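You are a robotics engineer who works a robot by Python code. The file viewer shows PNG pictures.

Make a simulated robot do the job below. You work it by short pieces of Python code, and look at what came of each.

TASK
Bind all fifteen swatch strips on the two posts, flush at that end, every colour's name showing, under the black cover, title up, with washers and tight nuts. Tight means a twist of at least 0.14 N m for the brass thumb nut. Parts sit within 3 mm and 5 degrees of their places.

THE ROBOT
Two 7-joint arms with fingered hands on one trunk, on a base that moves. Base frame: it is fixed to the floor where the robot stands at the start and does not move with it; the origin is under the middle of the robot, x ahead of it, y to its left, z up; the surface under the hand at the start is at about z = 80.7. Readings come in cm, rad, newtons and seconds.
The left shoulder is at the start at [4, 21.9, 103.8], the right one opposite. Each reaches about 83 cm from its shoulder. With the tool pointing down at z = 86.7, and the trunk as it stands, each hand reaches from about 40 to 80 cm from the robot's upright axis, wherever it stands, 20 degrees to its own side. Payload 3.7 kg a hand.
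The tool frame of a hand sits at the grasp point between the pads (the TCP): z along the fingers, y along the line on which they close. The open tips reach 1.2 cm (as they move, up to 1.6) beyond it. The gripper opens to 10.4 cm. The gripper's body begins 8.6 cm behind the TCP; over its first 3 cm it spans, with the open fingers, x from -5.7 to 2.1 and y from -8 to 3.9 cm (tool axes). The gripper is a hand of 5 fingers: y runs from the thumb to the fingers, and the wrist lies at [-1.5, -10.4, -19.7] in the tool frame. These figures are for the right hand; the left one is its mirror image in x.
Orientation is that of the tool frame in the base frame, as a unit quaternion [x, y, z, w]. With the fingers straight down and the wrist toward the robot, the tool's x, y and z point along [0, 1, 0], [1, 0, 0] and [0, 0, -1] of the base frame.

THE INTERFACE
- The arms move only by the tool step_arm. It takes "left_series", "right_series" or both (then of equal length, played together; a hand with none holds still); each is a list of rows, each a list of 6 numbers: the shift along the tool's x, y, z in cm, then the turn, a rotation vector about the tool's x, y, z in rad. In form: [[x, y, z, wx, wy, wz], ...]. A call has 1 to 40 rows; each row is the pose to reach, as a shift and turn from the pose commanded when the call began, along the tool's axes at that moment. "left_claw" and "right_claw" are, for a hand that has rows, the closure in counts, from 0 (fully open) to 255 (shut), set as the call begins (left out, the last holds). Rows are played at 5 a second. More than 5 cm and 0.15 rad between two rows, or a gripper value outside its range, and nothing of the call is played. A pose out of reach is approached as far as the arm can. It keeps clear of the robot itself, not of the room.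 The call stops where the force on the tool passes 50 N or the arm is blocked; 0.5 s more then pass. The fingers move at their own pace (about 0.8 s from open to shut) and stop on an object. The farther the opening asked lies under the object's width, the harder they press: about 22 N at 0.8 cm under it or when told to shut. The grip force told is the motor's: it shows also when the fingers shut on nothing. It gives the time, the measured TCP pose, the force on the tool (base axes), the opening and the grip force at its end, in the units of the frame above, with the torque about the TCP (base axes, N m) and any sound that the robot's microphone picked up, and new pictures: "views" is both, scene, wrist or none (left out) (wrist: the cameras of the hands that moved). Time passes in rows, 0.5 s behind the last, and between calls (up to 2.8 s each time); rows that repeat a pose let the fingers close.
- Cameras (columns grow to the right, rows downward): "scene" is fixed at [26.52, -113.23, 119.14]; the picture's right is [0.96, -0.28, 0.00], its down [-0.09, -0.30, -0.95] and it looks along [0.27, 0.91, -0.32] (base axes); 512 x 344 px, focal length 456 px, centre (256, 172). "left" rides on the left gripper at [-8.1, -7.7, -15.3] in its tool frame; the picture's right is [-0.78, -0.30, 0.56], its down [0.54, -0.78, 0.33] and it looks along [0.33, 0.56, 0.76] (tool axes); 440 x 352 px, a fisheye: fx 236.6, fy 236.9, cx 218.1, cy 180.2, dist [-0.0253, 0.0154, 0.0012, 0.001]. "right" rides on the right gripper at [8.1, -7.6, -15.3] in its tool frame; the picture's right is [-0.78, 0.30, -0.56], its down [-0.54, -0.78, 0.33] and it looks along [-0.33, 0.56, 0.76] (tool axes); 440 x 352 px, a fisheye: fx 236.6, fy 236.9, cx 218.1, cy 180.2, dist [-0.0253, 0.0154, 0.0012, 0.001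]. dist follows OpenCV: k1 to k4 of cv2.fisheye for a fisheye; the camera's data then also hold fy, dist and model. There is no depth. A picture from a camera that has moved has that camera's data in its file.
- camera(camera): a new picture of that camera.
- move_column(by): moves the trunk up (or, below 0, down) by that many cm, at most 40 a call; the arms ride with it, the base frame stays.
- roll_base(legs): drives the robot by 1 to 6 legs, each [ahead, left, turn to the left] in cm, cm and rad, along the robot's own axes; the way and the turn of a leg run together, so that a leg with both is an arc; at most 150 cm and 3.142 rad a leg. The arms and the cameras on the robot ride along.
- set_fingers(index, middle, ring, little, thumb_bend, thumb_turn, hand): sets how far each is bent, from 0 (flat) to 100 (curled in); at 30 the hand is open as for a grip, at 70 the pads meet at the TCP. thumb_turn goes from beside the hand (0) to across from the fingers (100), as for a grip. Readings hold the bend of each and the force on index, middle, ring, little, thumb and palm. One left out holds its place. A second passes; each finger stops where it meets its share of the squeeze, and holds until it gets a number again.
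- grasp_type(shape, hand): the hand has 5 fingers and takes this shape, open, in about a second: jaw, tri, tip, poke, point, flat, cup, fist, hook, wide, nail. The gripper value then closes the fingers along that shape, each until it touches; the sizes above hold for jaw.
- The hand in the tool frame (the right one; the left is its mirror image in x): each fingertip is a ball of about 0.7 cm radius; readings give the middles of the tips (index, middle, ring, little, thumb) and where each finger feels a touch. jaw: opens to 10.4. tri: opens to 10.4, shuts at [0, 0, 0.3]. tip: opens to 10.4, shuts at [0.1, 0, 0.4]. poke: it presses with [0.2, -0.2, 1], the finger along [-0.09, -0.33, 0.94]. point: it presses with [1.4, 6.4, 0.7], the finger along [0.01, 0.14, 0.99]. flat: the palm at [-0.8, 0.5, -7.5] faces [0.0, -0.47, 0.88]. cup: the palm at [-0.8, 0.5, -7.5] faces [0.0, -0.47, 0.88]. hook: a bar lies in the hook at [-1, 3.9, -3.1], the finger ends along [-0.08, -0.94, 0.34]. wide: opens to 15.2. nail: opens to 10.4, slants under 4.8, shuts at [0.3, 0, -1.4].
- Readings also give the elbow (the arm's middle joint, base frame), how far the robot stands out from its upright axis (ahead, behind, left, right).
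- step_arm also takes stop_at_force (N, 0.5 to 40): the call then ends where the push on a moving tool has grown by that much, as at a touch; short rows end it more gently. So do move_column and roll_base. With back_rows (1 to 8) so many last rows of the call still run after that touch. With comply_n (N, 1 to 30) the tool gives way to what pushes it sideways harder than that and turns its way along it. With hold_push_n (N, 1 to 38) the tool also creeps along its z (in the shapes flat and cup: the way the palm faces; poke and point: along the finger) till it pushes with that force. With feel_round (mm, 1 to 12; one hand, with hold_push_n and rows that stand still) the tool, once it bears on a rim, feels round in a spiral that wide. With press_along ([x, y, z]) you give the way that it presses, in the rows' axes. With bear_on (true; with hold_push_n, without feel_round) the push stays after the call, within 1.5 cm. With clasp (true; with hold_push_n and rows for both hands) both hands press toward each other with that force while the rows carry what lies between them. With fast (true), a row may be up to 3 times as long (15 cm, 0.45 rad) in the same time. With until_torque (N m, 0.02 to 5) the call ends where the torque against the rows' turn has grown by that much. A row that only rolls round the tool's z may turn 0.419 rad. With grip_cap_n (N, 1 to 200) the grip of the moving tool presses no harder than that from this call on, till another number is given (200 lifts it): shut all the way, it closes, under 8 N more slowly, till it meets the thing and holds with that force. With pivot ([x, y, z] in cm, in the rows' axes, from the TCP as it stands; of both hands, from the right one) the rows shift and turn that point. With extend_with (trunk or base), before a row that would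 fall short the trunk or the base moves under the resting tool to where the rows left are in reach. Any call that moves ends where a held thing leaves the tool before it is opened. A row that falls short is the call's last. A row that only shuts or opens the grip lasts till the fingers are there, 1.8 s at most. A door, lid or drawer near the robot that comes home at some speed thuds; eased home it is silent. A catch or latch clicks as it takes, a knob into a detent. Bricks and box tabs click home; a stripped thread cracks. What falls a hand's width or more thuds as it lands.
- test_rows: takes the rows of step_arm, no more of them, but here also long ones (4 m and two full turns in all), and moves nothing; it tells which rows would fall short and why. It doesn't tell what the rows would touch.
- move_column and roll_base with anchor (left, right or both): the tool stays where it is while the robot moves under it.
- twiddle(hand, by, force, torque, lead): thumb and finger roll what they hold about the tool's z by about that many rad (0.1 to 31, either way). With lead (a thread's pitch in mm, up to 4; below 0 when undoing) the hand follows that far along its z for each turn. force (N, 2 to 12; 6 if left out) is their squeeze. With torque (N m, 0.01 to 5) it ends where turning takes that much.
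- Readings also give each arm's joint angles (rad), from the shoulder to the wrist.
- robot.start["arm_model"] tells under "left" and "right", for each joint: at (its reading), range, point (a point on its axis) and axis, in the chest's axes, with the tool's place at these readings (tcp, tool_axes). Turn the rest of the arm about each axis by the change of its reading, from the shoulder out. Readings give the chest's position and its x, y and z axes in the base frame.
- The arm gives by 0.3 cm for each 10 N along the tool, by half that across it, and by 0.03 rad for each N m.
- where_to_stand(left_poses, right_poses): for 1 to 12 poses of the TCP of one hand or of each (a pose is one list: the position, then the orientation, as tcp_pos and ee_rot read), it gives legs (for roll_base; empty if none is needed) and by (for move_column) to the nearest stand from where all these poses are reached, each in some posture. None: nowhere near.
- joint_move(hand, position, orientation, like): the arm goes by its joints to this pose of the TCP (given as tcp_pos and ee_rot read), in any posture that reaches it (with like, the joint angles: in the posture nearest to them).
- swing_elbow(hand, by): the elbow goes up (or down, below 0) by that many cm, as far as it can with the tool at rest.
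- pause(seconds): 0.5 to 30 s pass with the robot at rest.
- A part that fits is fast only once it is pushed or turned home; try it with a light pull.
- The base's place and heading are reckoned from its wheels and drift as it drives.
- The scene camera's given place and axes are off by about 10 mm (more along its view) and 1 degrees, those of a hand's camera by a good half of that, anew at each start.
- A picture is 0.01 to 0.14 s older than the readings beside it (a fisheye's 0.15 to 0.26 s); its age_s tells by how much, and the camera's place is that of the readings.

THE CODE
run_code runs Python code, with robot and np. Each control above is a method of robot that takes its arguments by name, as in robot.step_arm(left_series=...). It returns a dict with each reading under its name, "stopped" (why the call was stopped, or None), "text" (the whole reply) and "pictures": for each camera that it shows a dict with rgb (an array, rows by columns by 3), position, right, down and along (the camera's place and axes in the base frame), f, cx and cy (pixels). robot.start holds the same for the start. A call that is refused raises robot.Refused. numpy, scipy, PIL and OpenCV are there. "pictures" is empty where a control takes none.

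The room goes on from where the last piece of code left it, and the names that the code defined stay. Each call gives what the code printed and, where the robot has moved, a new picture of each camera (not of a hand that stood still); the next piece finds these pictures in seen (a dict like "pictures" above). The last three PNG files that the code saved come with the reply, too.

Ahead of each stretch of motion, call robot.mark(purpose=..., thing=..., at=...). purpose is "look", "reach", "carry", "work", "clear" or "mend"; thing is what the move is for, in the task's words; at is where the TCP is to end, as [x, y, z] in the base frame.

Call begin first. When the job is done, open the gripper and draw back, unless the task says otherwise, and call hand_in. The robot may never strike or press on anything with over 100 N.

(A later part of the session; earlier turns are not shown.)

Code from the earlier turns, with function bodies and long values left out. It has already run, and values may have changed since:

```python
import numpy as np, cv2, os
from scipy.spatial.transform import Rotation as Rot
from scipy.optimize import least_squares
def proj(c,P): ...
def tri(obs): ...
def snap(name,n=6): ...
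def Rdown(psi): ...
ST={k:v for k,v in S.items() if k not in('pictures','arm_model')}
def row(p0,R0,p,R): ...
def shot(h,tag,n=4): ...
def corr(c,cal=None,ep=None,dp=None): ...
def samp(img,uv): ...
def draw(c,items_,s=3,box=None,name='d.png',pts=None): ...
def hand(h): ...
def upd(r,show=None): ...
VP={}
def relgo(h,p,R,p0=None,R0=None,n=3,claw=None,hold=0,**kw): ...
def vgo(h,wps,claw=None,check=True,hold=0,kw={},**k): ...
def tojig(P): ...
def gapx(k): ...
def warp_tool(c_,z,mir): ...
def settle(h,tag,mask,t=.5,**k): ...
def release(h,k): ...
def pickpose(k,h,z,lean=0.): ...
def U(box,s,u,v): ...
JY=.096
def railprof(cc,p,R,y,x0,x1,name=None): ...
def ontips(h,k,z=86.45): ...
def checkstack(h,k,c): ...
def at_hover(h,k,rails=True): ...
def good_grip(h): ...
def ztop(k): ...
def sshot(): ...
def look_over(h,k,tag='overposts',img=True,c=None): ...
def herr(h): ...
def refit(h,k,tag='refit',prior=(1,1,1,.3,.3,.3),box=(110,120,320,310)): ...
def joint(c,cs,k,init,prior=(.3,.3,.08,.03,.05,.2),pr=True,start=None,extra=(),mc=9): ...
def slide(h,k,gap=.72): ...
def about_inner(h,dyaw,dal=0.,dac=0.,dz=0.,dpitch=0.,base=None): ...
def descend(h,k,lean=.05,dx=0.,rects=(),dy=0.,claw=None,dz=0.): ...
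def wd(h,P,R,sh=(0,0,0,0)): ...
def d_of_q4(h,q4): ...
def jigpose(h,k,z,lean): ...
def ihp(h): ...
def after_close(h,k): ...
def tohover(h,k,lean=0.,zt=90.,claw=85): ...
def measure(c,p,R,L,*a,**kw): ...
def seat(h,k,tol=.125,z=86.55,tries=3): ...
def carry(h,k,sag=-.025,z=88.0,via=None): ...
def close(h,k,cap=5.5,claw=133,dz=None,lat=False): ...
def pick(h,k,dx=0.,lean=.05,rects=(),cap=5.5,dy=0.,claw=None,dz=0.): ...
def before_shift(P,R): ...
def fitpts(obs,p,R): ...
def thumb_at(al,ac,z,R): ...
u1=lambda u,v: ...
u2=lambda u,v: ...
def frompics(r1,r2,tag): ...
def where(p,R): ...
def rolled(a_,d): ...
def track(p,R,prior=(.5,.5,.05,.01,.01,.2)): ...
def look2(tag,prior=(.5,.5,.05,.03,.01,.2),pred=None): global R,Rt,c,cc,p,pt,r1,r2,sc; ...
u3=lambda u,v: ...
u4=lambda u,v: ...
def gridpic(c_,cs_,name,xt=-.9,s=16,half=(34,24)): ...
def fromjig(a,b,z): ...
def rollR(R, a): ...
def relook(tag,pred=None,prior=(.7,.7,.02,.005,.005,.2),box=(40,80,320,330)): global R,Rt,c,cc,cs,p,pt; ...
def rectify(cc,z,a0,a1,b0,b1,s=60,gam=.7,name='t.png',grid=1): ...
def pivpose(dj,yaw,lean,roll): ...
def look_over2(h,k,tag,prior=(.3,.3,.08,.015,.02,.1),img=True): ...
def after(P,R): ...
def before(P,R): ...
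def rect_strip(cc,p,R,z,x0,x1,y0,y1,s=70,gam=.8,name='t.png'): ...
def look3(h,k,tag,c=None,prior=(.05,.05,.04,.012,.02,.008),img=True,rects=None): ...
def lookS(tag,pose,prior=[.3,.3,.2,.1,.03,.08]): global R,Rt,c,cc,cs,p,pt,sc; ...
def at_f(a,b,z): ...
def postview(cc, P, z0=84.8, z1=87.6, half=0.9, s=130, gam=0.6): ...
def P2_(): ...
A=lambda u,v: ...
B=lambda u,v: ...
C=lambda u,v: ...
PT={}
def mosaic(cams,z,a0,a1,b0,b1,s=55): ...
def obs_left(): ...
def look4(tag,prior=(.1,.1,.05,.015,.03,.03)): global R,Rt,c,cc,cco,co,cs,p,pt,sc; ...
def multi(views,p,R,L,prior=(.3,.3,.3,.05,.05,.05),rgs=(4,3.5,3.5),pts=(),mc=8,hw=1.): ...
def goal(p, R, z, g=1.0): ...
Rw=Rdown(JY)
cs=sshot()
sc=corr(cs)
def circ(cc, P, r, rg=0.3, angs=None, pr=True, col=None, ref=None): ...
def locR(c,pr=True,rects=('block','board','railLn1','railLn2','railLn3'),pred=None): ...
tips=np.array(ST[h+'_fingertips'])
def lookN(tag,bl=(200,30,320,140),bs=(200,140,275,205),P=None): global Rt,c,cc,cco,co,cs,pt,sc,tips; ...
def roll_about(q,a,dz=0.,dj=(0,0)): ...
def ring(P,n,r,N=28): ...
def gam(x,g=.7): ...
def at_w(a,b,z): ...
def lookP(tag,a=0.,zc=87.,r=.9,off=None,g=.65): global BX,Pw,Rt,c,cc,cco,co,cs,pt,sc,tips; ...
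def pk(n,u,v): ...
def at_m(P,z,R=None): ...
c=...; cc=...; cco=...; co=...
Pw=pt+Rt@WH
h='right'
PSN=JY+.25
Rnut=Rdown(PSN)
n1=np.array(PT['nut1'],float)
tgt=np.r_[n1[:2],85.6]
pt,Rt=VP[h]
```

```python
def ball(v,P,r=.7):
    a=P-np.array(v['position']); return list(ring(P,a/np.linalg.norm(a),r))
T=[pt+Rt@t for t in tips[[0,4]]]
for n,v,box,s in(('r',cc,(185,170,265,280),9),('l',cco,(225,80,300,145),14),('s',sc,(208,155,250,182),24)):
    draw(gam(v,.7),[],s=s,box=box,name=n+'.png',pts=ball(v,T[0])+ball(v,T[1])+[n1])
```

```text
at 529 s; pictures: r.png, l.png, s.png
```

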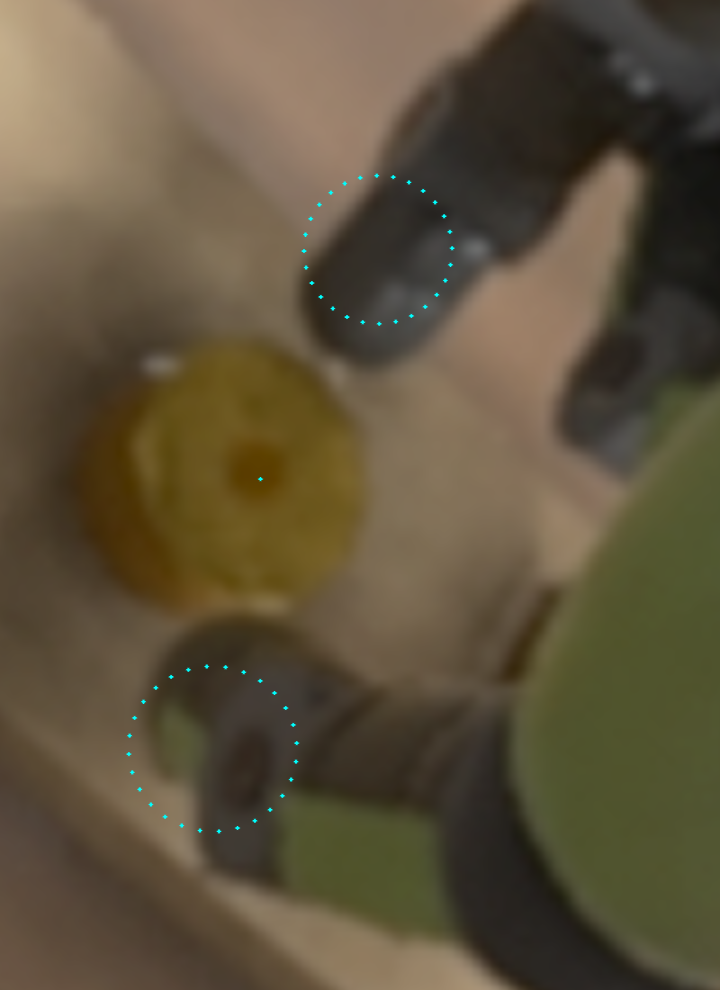

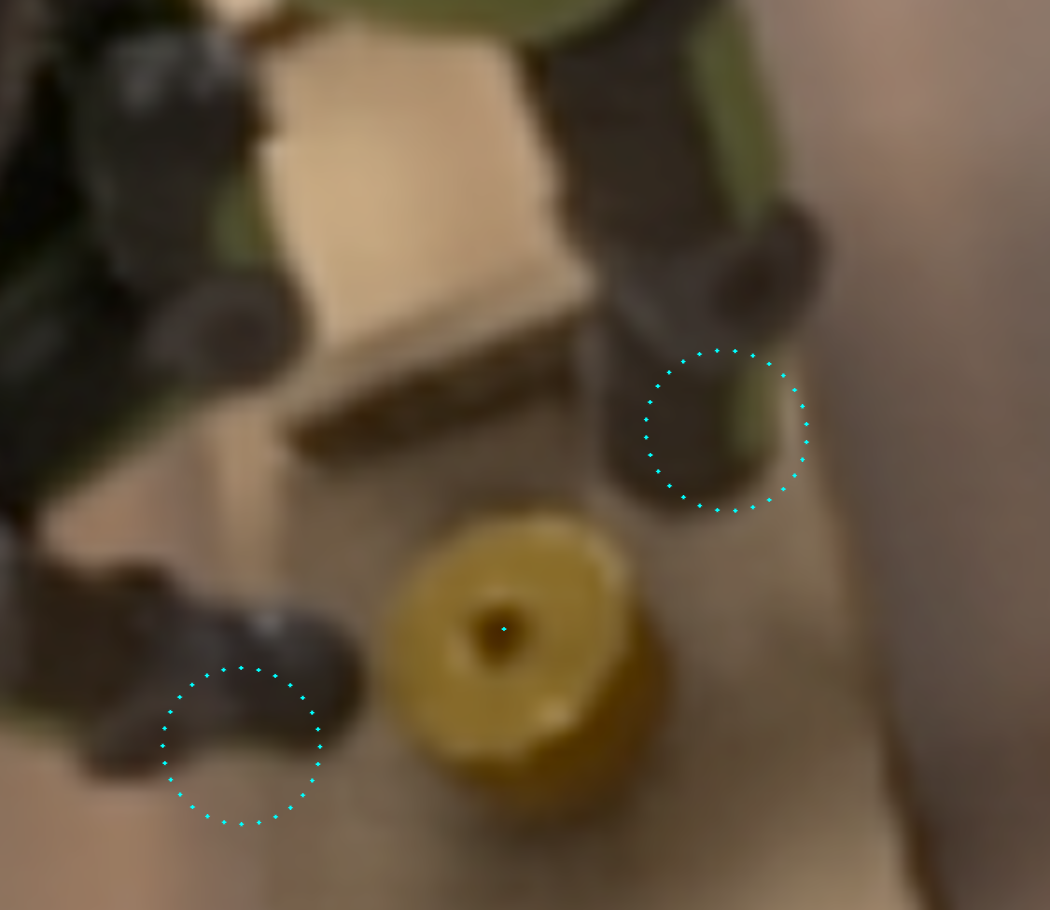

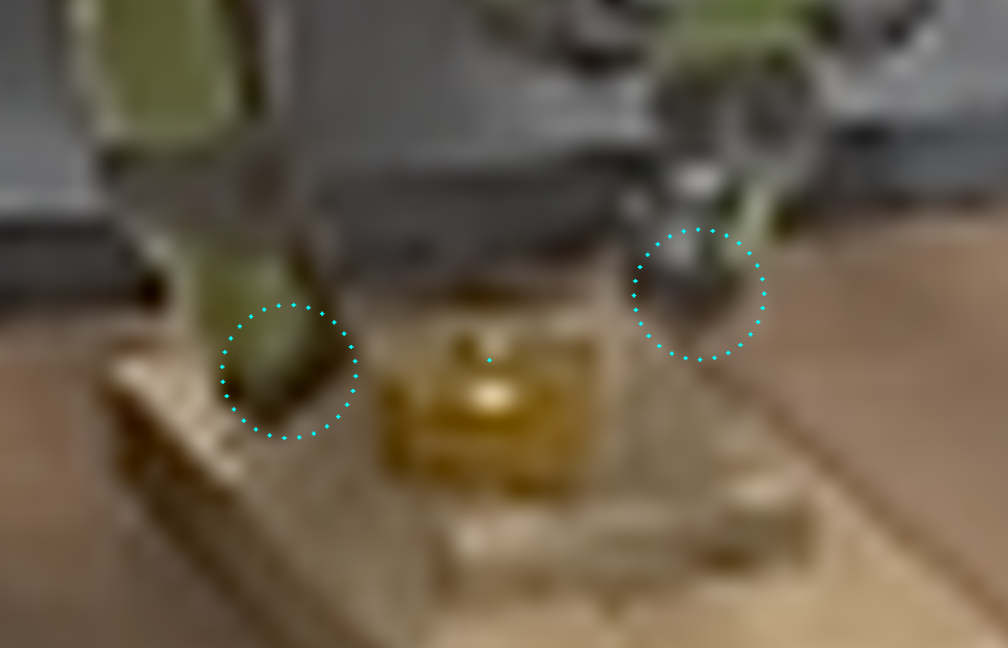

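```python
br,bl_,bs_=(185,170,265,280),(225,80,300,145),(208,155,250,182)
for nm,a,b in(('index',(365,300),(295,678)),('thumb',(232,692),(690,435)),('hole',(259,469),(498,631))):
    P,res=tri([(cc,U(br,9,*a)),(cco,U(bl_,14,*b))]); print(nm,np.round(Rt.T@(P-pt),2),res,np.round(tojig(P),2),'scene px',np.round((proj(sc,P)-np.array(bs_[:2])+.5)*24))
print(c.get('age_s'),co.get('age_s'),cs.get('age_s'))
```

```text
index [ 0.15  1.68 -0.13] [array([ 0.5, -0.2]), array([0.3, 0.1])] [ -2.   -16.43  83.46] scene px [621. 256.]
thumb [ 0.3  -2.34 -0.31] [array([-0.4,  0.2]), array([-0.2, -0.1])] [ -2.86 -12.5   83.64] scene px [294. 305.]
hole [0.25 0.03 0.62] [array([ 0.1, -0. ]), array([0.1, 0. ])] [ -2.32 -14.8   82.71] scene px [488. 349.]
0.219 0.244 0.033
at 529 s; pictures: none, as the robot has not moved
```

```python
pt,Rt=VP[h]
lat=np.array([.15,.12,0]); rows=[]
for z in (.2,.45,.65,.8,.92,1.04,1.16,1.28,1.4,1.52):
    rows.append([float(x) for x in np.r_[lat*min(1,z/.45)+[0,0,z],0,0,0]])
last=np.array(rows[-1]); rows+=[[float(x) for x in last-[0,0,.22,0,0,0]]]*3
r=upd(robot.step_arm(right_series=rows,right_claw=152,stop_at_force=1.5,back_rows=3)); print(r['stopped']); hand(h)
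VP[h]=(pt+np.array(ST['right_tcp_pos'])-np.array([50.79,-5.14,83.66]),Rt)
lookN('n1c'); T=[pt+Rt@t for t in tips[[0,4]]]
for n,v,box,s in(('r',cc,br,9),('l',cco,bl_,14),('s',sc,bs_,24)):
    draw(gam(v,.7),[],s=s,box=box,name=n+'.png',pts=ball(v,T[0])+ball(v,T[1])+[n1])
```

```text
None
{'tcp_pos': [50.83, -4.86, 82.67], 'force': [0.0, 1.4, -0.3], 'finger_gap': 4.32, 'grasp_force': 0.0, 'bend': [54.0, 93.0, 95.0, 96.0, 53.0, 100.0], 'finger forces': [0.0, 0.1, 0.0, 0.0, 0.1, 0.1], 'fingertips': [[-0.05, 2.79, 0.43], [-0.85, -0.42, -4.73], [-2.54, -0.74, -5.66], [-3.6, -0.84, -6.16], [-0.05, -2.86, 0.38]]}
loc [-0.109  0.17  -0.201  0.003  0.001  0.   ] {} {'board': [(0, 19, -0.0), (1, 31, 0.1), (3, 16, -0.3)], 'railLn3': [(0, 11, 0.2), (1, 7, 2.0)]} [0.018 0.064 0.037 0.002 0.002 0.001]
tcp jig [ -2.3  -14.93  82.52] tilt [-0.0006 -0.0029 -0.2553] tips [[-1.65, -17.65, 82.1], [-3.07, -12.18, 82.14]]
at 532 s; pictures: scene, right, r.png, l.png, s.png
```

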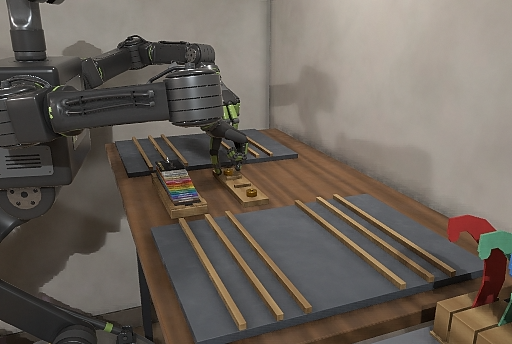

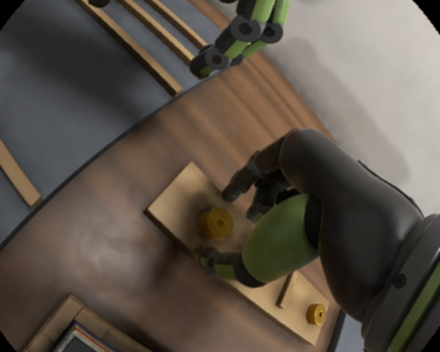

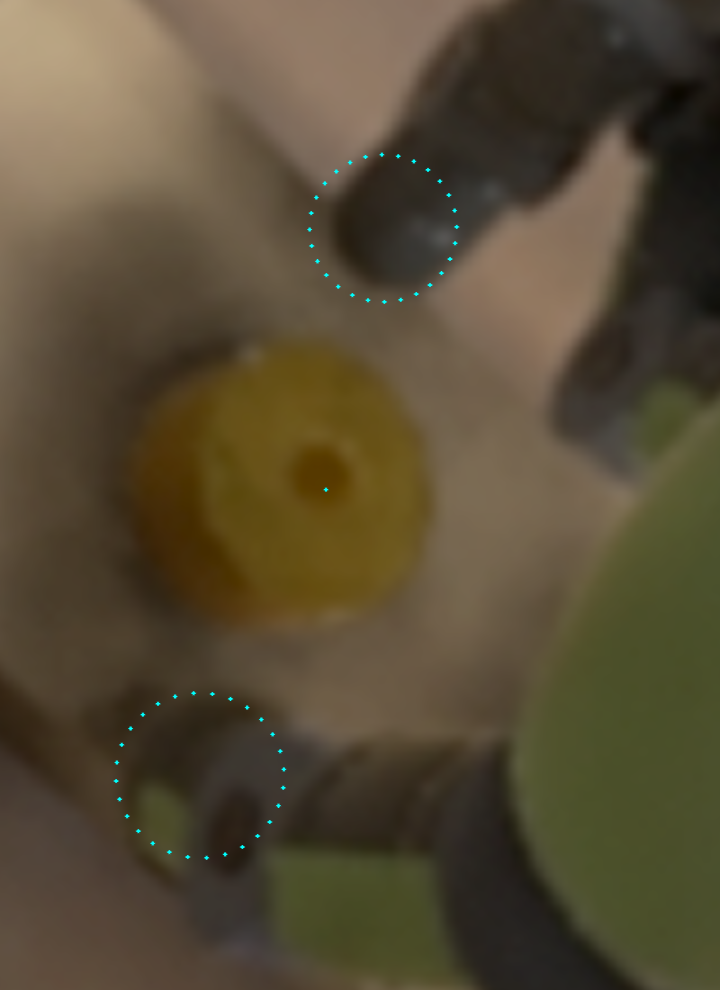

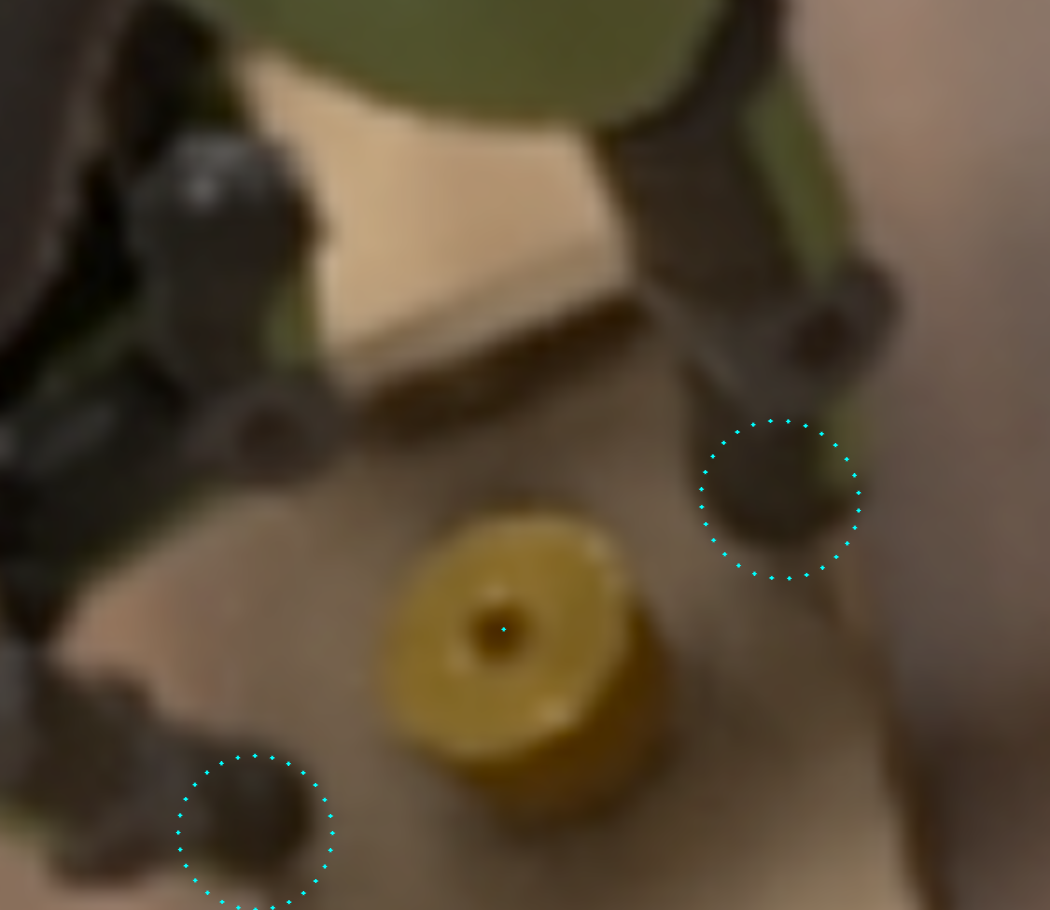

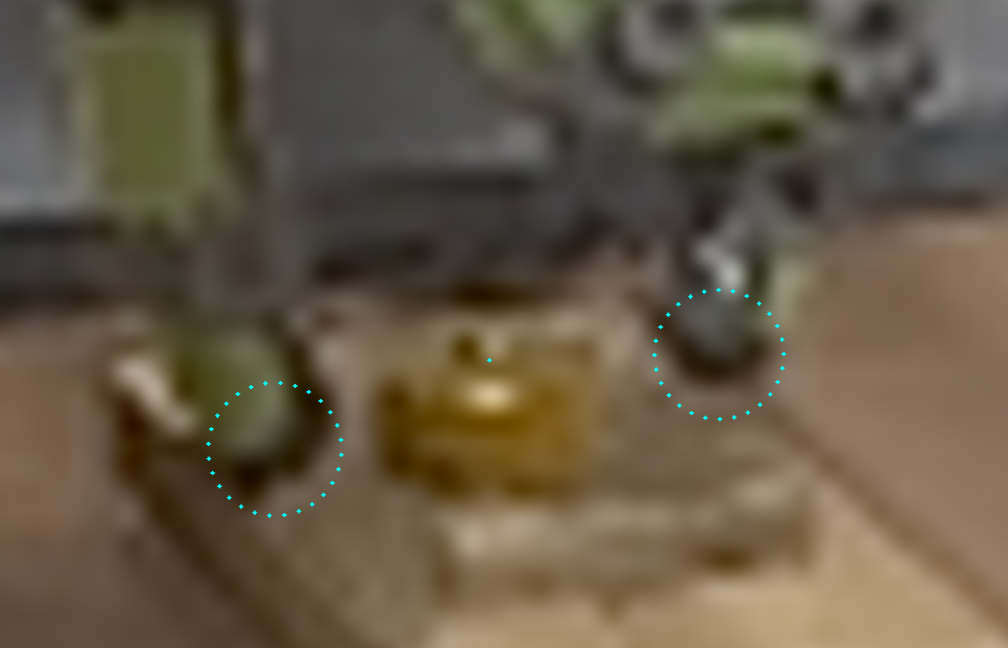

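```python
print(r['text'][:1500])
for nm,a,b in(('index',(392,232),(250,812)),('thumb',(198,762),(775,470)),('hole',(322,474),(497,631))):
    P,res=tri([(cc,U(br,9,*a)),(cco,U(bl_,14,*b))]); print(nm,np.round(Rt.T@(P-pt),2),res,np.round(tojig(P),2),'scene px',np.round((proj(sc,P)-np.array(bs_[:2])+.5)*24))
```

```text
t: 532.3
left_tcp_pos: [51.52, 8.65, 89.48]
left_ee_rot: [0.978, 0.209, -0.001, 0.0]
left_force: [-0.2, 0.1, 0.2]
left_torque: [0.01, 0.02, -0.04]
left_finger_gap: 6.68
left_grasp_force: 0.1
left_shape: tri
left_bend: [44.0, 43.0, 95.0, 96.0, 46.0, 99.0]
left_finger forces: [0.0, 0.0, 0.0, 0.0, 0.0, 0.0]
left_fingertips: [[-0.72, 4.1, 0.44], [0.89, 4.22, 0.46], [2.51, -0.72, -5.61], [3.68, -0.74, -6.22], [0.02, -4.29, 0.35]]
left_joint angles: [1.927, 1.066, -1.794, 1.99, 1.873, -0.948, -0.185]
left_elbow: [31.12, 42.47, 108.35]
right_tcp_pos: [50.83, -4.86, 82.67]
right_ee_rot: [0.573, 0.82, -0.002, 0.002]
right_force: [0.0, 1.4, -0.3]
right_torque: [-0.02, 0.03, -0.01]
right_finger_gap: 4.32
right_grasp_force: 0.0
right_shape: tip
right_bend: [54.0, 93.0, 95.0, 96.0, 53.0, 100.0]
right_finger forces: [0.0, 0.1, 0.0, 0.0, 0.1, 0.1]
right_fingertips: [[-0.05, 2.79, 0.43], [-0.85, -0.42, -4.73], [-2.54, -0.74, -5.66], [-3.6, -0.84, -6.16], [-0.05, -2.86, 0.38]]
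right_joint angles: [1.707, 0.356, -1.73, 1.972, -2.131, 1.206, -1.819]
right_elbow: [37.54, -38.58, 107.08]
right joints allow a turn about the tool's z of: [1.745, -0.698]
a touch in row 8; it went on from row 11
trunk travel left (down, up): [-26.8, 20.4]
robot x, y, heading: [6.34, -4.52, -0.089]
stands out: [50.3, 41.2, 55.9, 37.0]
chest position: [6.6, -4.37, 103.05]
chest axes: [[0.9956, -0.0941, -0.0016], [0.0941, 0.9956, -0.0012], [0.0017, 0.001, 1.0]]
stops so far: 3
index [-0.07  2.68  0.21] [array([ 0.3, -0.1]), array([0.2, 0.1])] [ -1.69 -17.55  82.31] scene px [712. 338.]
thumb [ 0.4  -3.   -0.46] [array([ 0.5, -0.2]), array([0.3, 0.1])] [ -2.67 -11.93  82.98] scene px [239. 365.]
hole [ 0.1  -0.15 -0.28] [array([ 0.2, -0.1]), array([0.1, 0.1])] [ -2.24 -14.76  82.81] scene px [482. 338.]
at 532 s; pictures: none, as the robot has not moved
```

```python
r=upd(robot.step_arm(right_series=[[0,-.05,.04,0,0,0]]*3,right_claw=255,grip_cap_n=7)); hand(h)
ff=ST['right_finger forces']
if ff[0]>2 and ff[4]>2 and 1.9<ST['right_finger_gap']<2.7:
    robot.mark(purpose='carry',thing='first brass thumb nut',at=[float(x) for x in fromjig(0,0,88.3)])
    pt,Rt=VP[h]; r=relgo(h,pt+[0,0,2.5],Rt,n=4,hold=3); hand(h)
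lookN('n1d'); T=[pt+Rt@t for t in tips[[0,4]]]
def boxat(v,P,a,b):
    u=np.round(proj(v,P)).astype(int); return (u[0]-a,max(0,u[1]-b),u[0]+a,u[1]+b)
BX={}
for n,v,a,b,s in(('r',cc,32,40,12),('l',cco,32,28,15),('s',sc,18,13,28)):
    BX[n]=(boxat(v,pt+[0,0,-.4],a,b),s); draw(gam(v,.7),[],s=s,box=BX[n][0],name=n+'.png',pts=ball(v,T[0])+ball(v,T[1]))
```

```text
{'tcp_pos': [50.73, -4.95, 82.79], 'force': [-0.5, -0.3, 0.2], 'finger_gap': 2.27, 'grasp_force': 6.9, 'bend': [63.0, 97.0, 99.0, 100.0, 62.0, 100.0], 'finger forces': [6.2, 0.0, 0.1, 0.0, 6.2, 0.1], 'fingertips': [[0.07, 1.69, 0.27], [-0.85, -0.42, -5.29], [-2.5, -0.69, -6.15], [-3.59, -0.67, -6.79], [0.06, -1.68, 0.11]], 'touch': [[0.04, 1.24, 0.35], None, None, None, [0.15, -1.02, 0.22]]}
{'tcp_pos': [50.81, -4.99, 85.18], 'force': [-1.0, -1.0, 0.1], 'finger_gap': 2.18, 'grasp_force': 6.8, 'bend': [63.0, 100.0, 100.0, 100.0, 62.0, 100.0], 'finger forces': [6.0, 0.0, 0.1, 0.1, 5.9, 0.1], 'fingertips': [[0.07, 1.59, 0.34], [-0.87, -0.31, -5.71], [-2.48, -0.56, -6.53], [-3.65, -0.61, -7.07], [-0.1, -1.66, 0.31]], 'touch': [[0.04, 1.21, 0.31], None, None, None, [0.07, -1.2, 0.34]]}
loc [-0.12   0.134 -0.16   0.002  0.001  0.   ] {} {'board': [(0, 12, -0.1), (1, 14, -0.1), (3, 16, -0.1)], 'railLn3': [(0, 14, 0.3), (1, 10, 1.7)]} [0.023 0.066 0.044 0.002 0.002 0.001]
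tcp jig [ -2.46 -14.82  85.  ] tilt [-0.0013 -0.0019 -0.2551] tips [[-1.99, -16.35, 84.66], [-2.98, -13.24, 84.69]]
touch jig [[-2.12, -15.99, 84.69], None, None, None, [-2.7, -13.65, 84.66]]
at 536 s; pictures: scene, right, r.png, l.png, s.png
```

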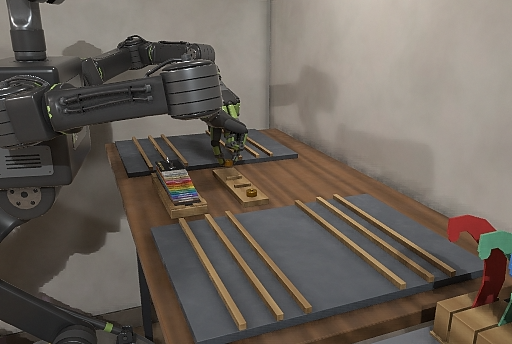

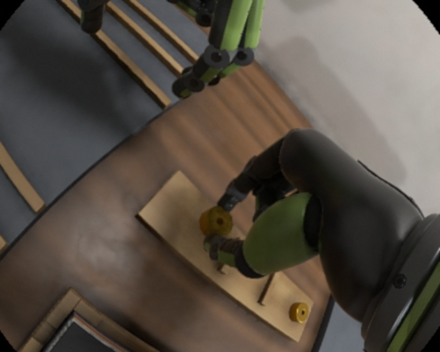

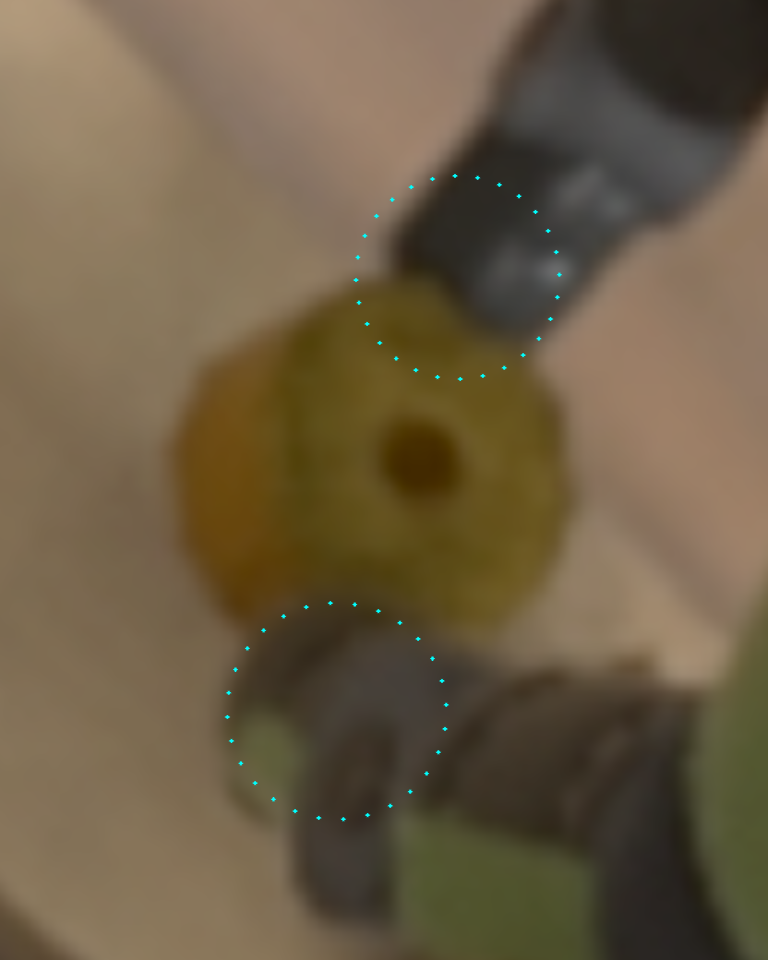

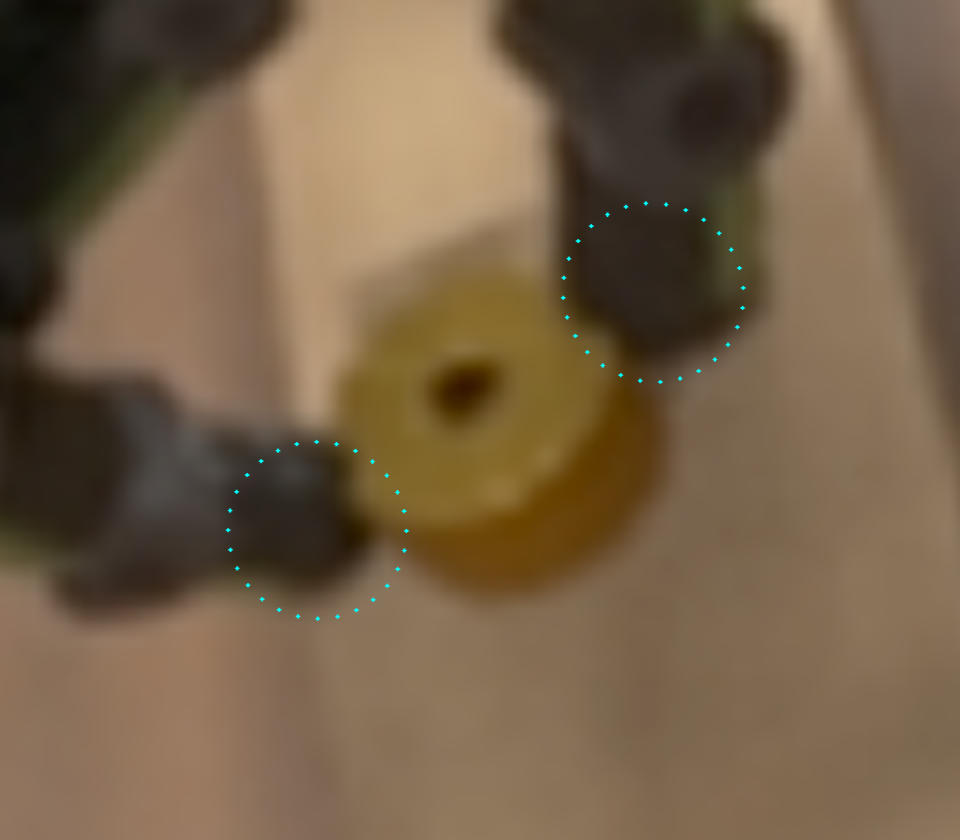

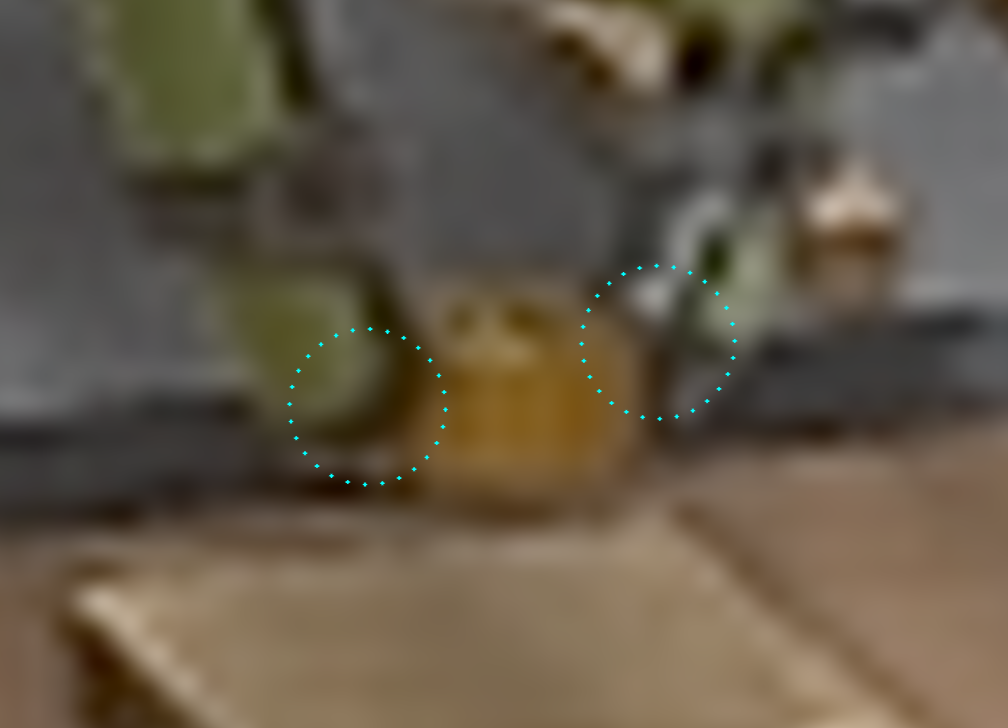

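```python
from scipy.spatial import ConvexHull
def nutpts(P,tl,R=1.21,H=1.2,n=48):
    Q=Rot.from_rotvec([tl[0],tl[1],0]).as_matrix(); a=np.arange(n)*2*np.pi/n
    rim=np.c_[R*np.cos(a),R*np.sin(a),0*a]
    return P+rim@Q.T, P+(rim-[0,0,H])@Q.T
def yel(v):
    v=np.asarray(v,float); return (v[...,0]+v[...,1])/2-1.6*v[...,2]
def nutfit(views,P0,holes=None,R=1.21,H=1.2,tl0=(0,0),free=False,rg=3.,pr=True):
    x=np.r_[P0,tl0,R,H]
    for it in range(4):
        E=[]
        for v in views:
            top,bot=nutpts(x[:3],x[3:5],x[5],x[6]); uv=proj(v,np.r_[top,bot]); hv=ConvexHull(uv).vertices; ce=uv.mean(0)
            for k,i in enumerate(hv):
                t=uv[hv[(k+1)%len(hv)]]-uv[hv[k-1]]; nn=np.array([t[1],-t[0]])/np.linalg.norm(t)
                if nn@(uv[i]-ce)<0: nn=-nn
                s=np.arange(-rg-1.5,rg+1.51,.1); col=samp(v['rgb'],uv[i]+np.outer(s,nn)).astype(float)
                if col[-20:].sum(1).min()<v.get('dark',110): continue
                f=col[:,2]; g=f[14:]-f[:-14]; j=g.argmax()
                if 3<j<len(g)-4 and g[j]>8:
                    w=np.clip(g-.6*g[j],0,None)*(np.abs(np.arange(len(g))-j)<16); E.append((v,i,nn,uv[i]+nn*(w*s[7:-7]).sum()/w.sum()))
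        def res(y):
            top,bot=nutpts(y[:3],y[3:5],y[5],y[6]); A=np.r_[top,bot]; UV={id(v):proj(v,A) for v in views}
            o=[nn@(UV[id(v)][i]-q) for v,i,nn,q in E]
            if holes:
                for v,q in holes: o+=list(2*(proj(v,y[:3])-q))
            k=3 if free else 100
            return np.r_[o,k*(y[5]-R),k*(y[6]-H)]
        o=least_squares(res,x,loss='cauchy',f_scale=.5); x=o.x; rg=max(1.5,rg*.7)
    if pr: print('nut top',np.round(tojig(x[:3]),3),'tilt(base x,y)',np.round(x[3:5],3),'R,H',np.round(x[5:],3),'n',len(E),'med',np.round(np.median(np.abs(o.fun)),2))
    return x,E
ho=[pk('r',421,460),pk('l',465,389)]; P0,res=tri(ho); print(np.round(tojig(P0),2),res,np.round(Rt.T@(P0-pt),2))
x,E=nutfit([cc,cco],P0,ho); x2,_=nutfit([cc,cco],P0,ho,free=True)
print('in tool',np.round(Rt.T@(x[:3]-pt),3),'tilt in tool',np.round(Rt.T@np.r_[x[3:5],0],3))
top,bot=nutpts(x[:3],x[3:5],n=24)
for n,v in(('r',cc),('l',cco),('s',sc)):
    draw(gam(v,.7),[],s=BX[n][1],box=BX[n][0],name=n+'.png',pts=list(top)+list(bot)+[x[:3]])
```

```text
[ -2.31 -14.73  85.2 ] [array([-0.1,  0. ]), array([-0.1, -0. ])] [ 0.17 -0.06 -0.2 ]
nut top [ -2.306 -14.748  85.205] tilt(base x,y) [-0.023  0.003] R,H [1.199 1.199] n 76 med 0.14
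nut top [ -2.303 -14.744  85.189] tilt(base x,y) [-0.026  0.005] R,H [1.207 1.15 ] n 74 med 0.12
in tool [ 0.169 -0.035 -0.204] tilt in tool [ 0.011 -0.021 -0.   ]
at 536 s; pictures: r.png, l.png, s.png
```

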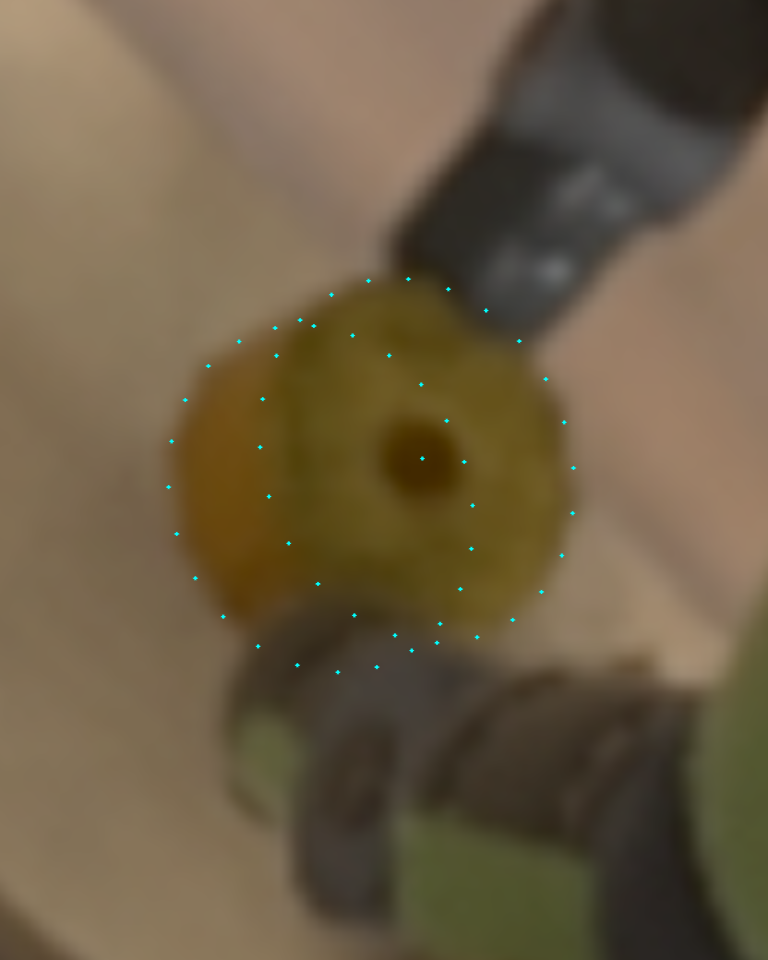

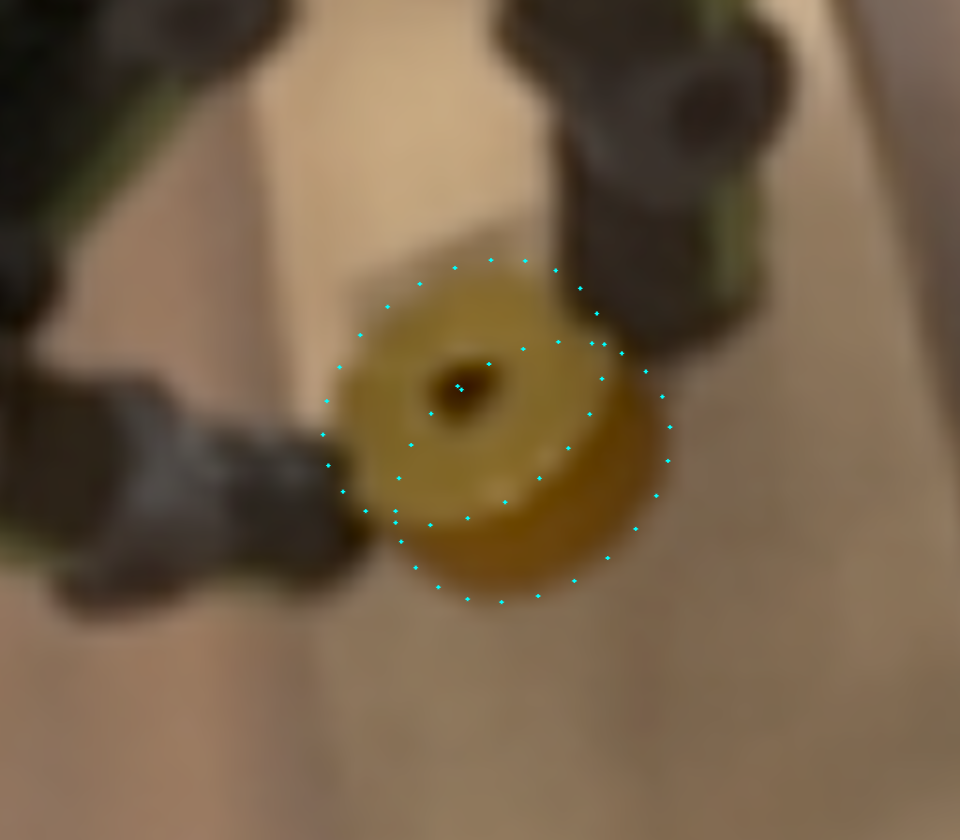

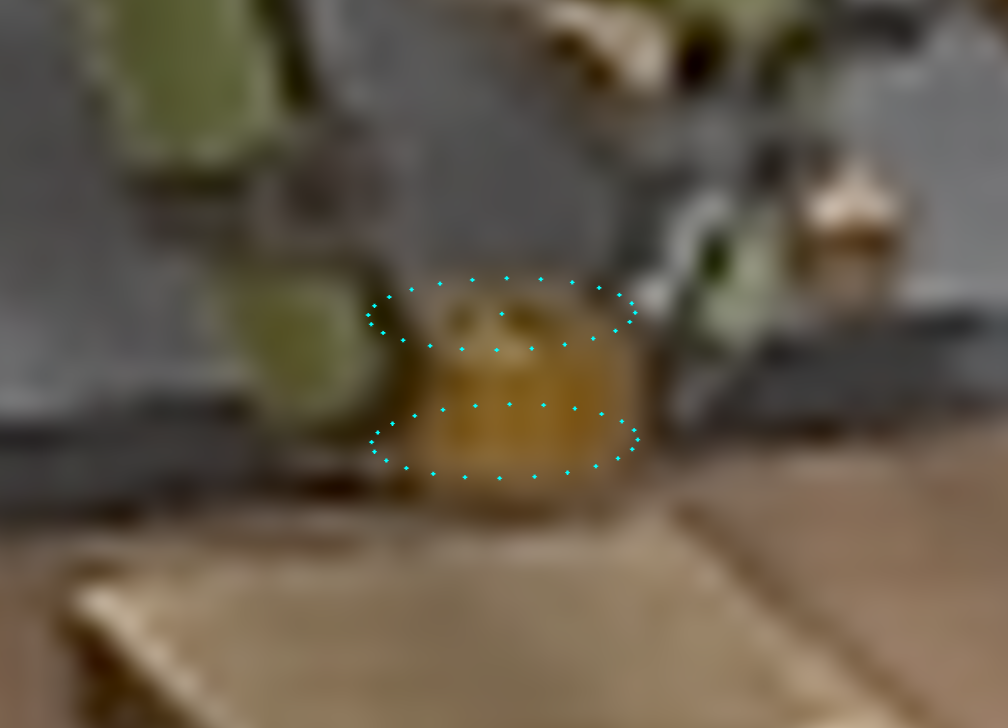

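```python
NH=np.array([.16,-.04,-.12])
def at_n(a,b,z,R=None): R=Rnut if R is None else R; return fromjig(a,b,z)-R@NH
r=vgo(h,[(at_n(-1.8,-11,88.3),Rnut),(at_n(-.4,-3,89.6),Rnut),(at_n(0,-.3,89.4),Rnut),(at_n(0,.04,88.7),Rnut)],hold=3); hand(h)
def lookNut(tag,a=0.,zc=87.3,g=.65,fit=True):
    global c,cc,cs,sc,co,cco,pt,Rt,tips,Pw,BX
    c=shot(h,tag,n=8); cs=snap('scene',6); cs['h']='scene'; cs['cx']+=.22; sc=corr(cs); co,cco=obs_left(); cc=locR(c,pred=VP[h]); pt,Rt=VP[h]; tips=np.array(ST[h+'_fingertips'])
    Pw=pt+Rt@NH; print('nut top by tool (jig, from post)',np.round(tojig(Pw)-[a,0,0],3),'tilt',np.round(Rot.from_matrix(Rw.T@Rt).as_rotvec(),4))
    top,bot=nutpts(Pw,(0,0),n=24); rp=list(top)+list(bot)+[Pw]+[fromjig(a,0,z_) for z_ in(85.87,86.4,87.)]; BX={}
    for n,v,hw,s in(('r',cc,32,15),('l',cco,27,18),('s',sc,17,28)):
        u=np.round(proj(v,fromjig(a,0,zc))).astype(int); box=(u[0]-hw,max(0,u[1]-hw),u[0]+hw,u[1]+hw); BX[n]=(box,s); draw(gam(v,g if n!='s' else .8),[],s=s,box=box,name=n+'.png',pts=rp)
lookNut('n1e')
```

```text
right t 537.8 p [35.73 -4.06 88.73] psi 0.3410 tilt [-0.004 -0.002] F [0.5, -0.6, -0.7] gap 2.06 grip 7.2 q [ 1.88  0.27 -1.56  2.4  -1.94  1.51 -1.39] chest z 103.05
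{'tcp_pos': [35.73, -4.06, 88.73], 'force': [0.5, -0.6, -0.7], 'finger_gap': 2.06, 'grasp_force': 7.2, 'bend': [62.0, 100.0, 100.0, 100.0, 62.0, 100.0], 'finger forces': [5.6, 0.0, 0.0, 0.1, 5.7, 0.0], 'fingertips': [[-0.07, 1.67, 0.38], [-0.82, -0.32, -5.81], [-2.62, -0.39, -6.52], [-3.65, -0.61, -7.07], [0.22, -1.79, 0.15]], 'touch': [[0.03, 1.25, 0.47], None, None, None, [0.28, -1.05, 0.28]]}
loc [-0.082  0.047 -0.069  0.004  0.001 -0.001] {} {'block': [(3, 13, 0.1)], 'board': [(0, 3, 0.2)], 'railLn1': [(0, 49, -0.0)], 'railLn2': [(0, 62, 0.1)], 'railLn3': [(0, 71, -0.0)]} [0.023 0.069 0.034 0.001 0.002 0.001]
nut top by tool (jig, from post) [-0.035  0.017 88.734] tilt [-0.     -0.0005 -0.248 ]
at 538 s; pictures: scene, right, r.png, l.png, s.png
```

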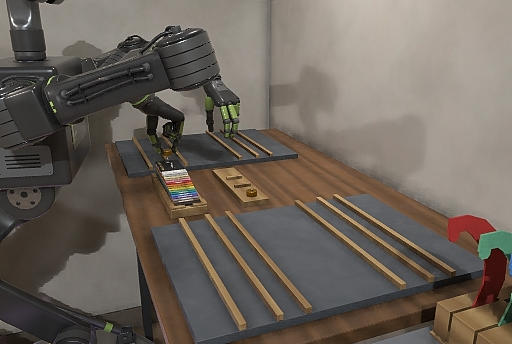

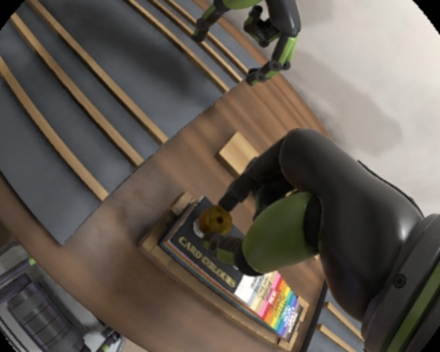

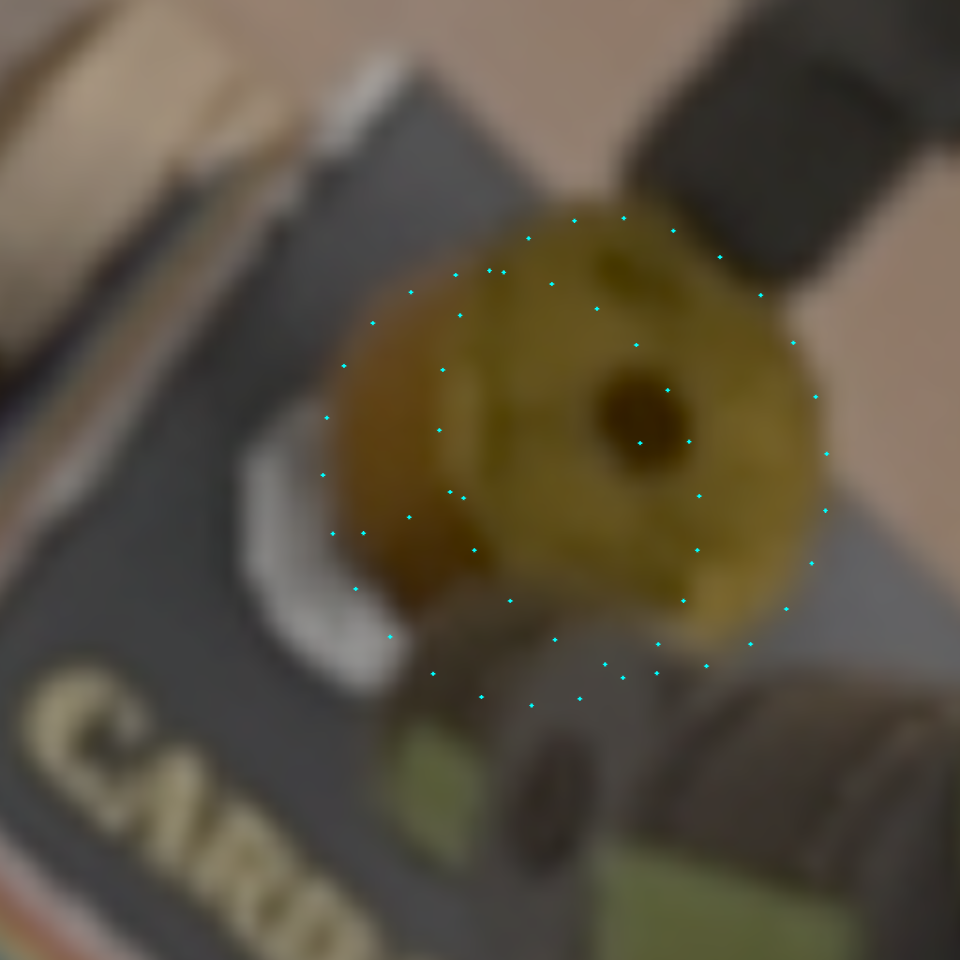

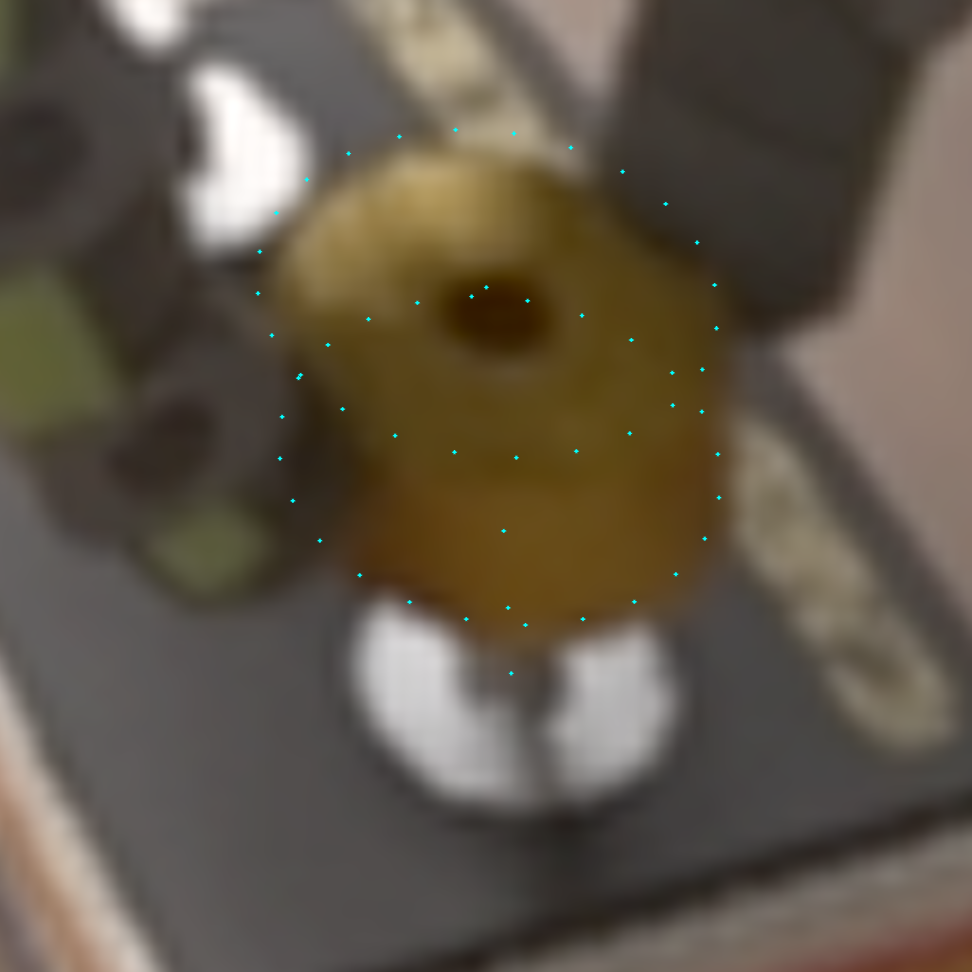

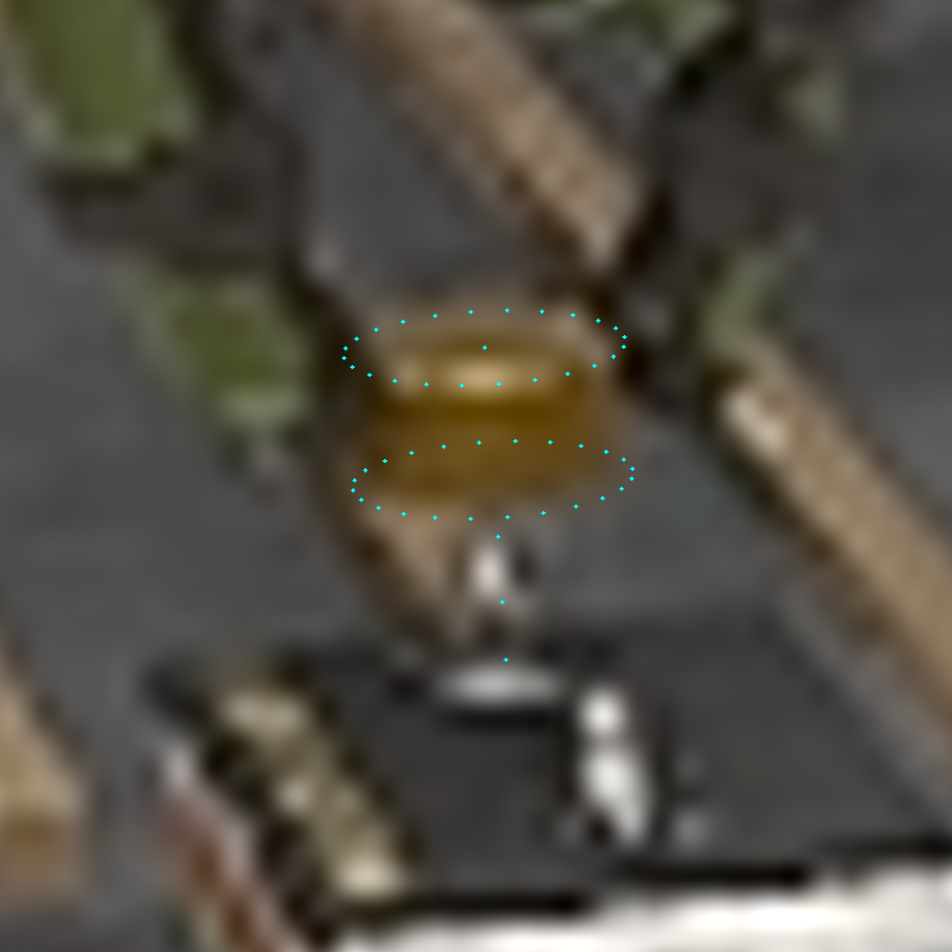

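```python
ho=[pk('r',644,420),pk('l',497,315)]; P0,res=tri(ho); print('hole',np.round(tojig(P0),3),res,np.round(Rt.T@(P0-pt),2))
cc['dark']=cco['dark']=150
x,E=nutfit([cc,cco],P0,ho)
top,bot=nutpts(x[:3],x[3:5],n=24); print('bottom centre',np.round(tojig(bot.mean(0)),3))
W=list(ring(fromjig(0,0,85.87),[0,0,1],.9))
for n,v in(('r',cc),('l',cco),('s',sc)):
    draw(gam(v,.7),[],s=BX[n][1],box=BX[n][0],name=n+'.png',pts=list(top)+list(bot)+[x[:3]]+W)
```

```text
hole [ 0.086 -0.042 88.742] [array([-0.9, -0.1]), array([-0.6, -0.6])] [ 0.26  0.05 -0.13]
nut top [ 0.097 -0.014 88.674] tilt(base x,y) [-0.117 -0.114] R,H [1.213 1.2  ] n 40 med 0.22
bottom centre [-0.054 -0.137 87.49 ]
at 538 s; pictures: r.png, l.png, s.png
```

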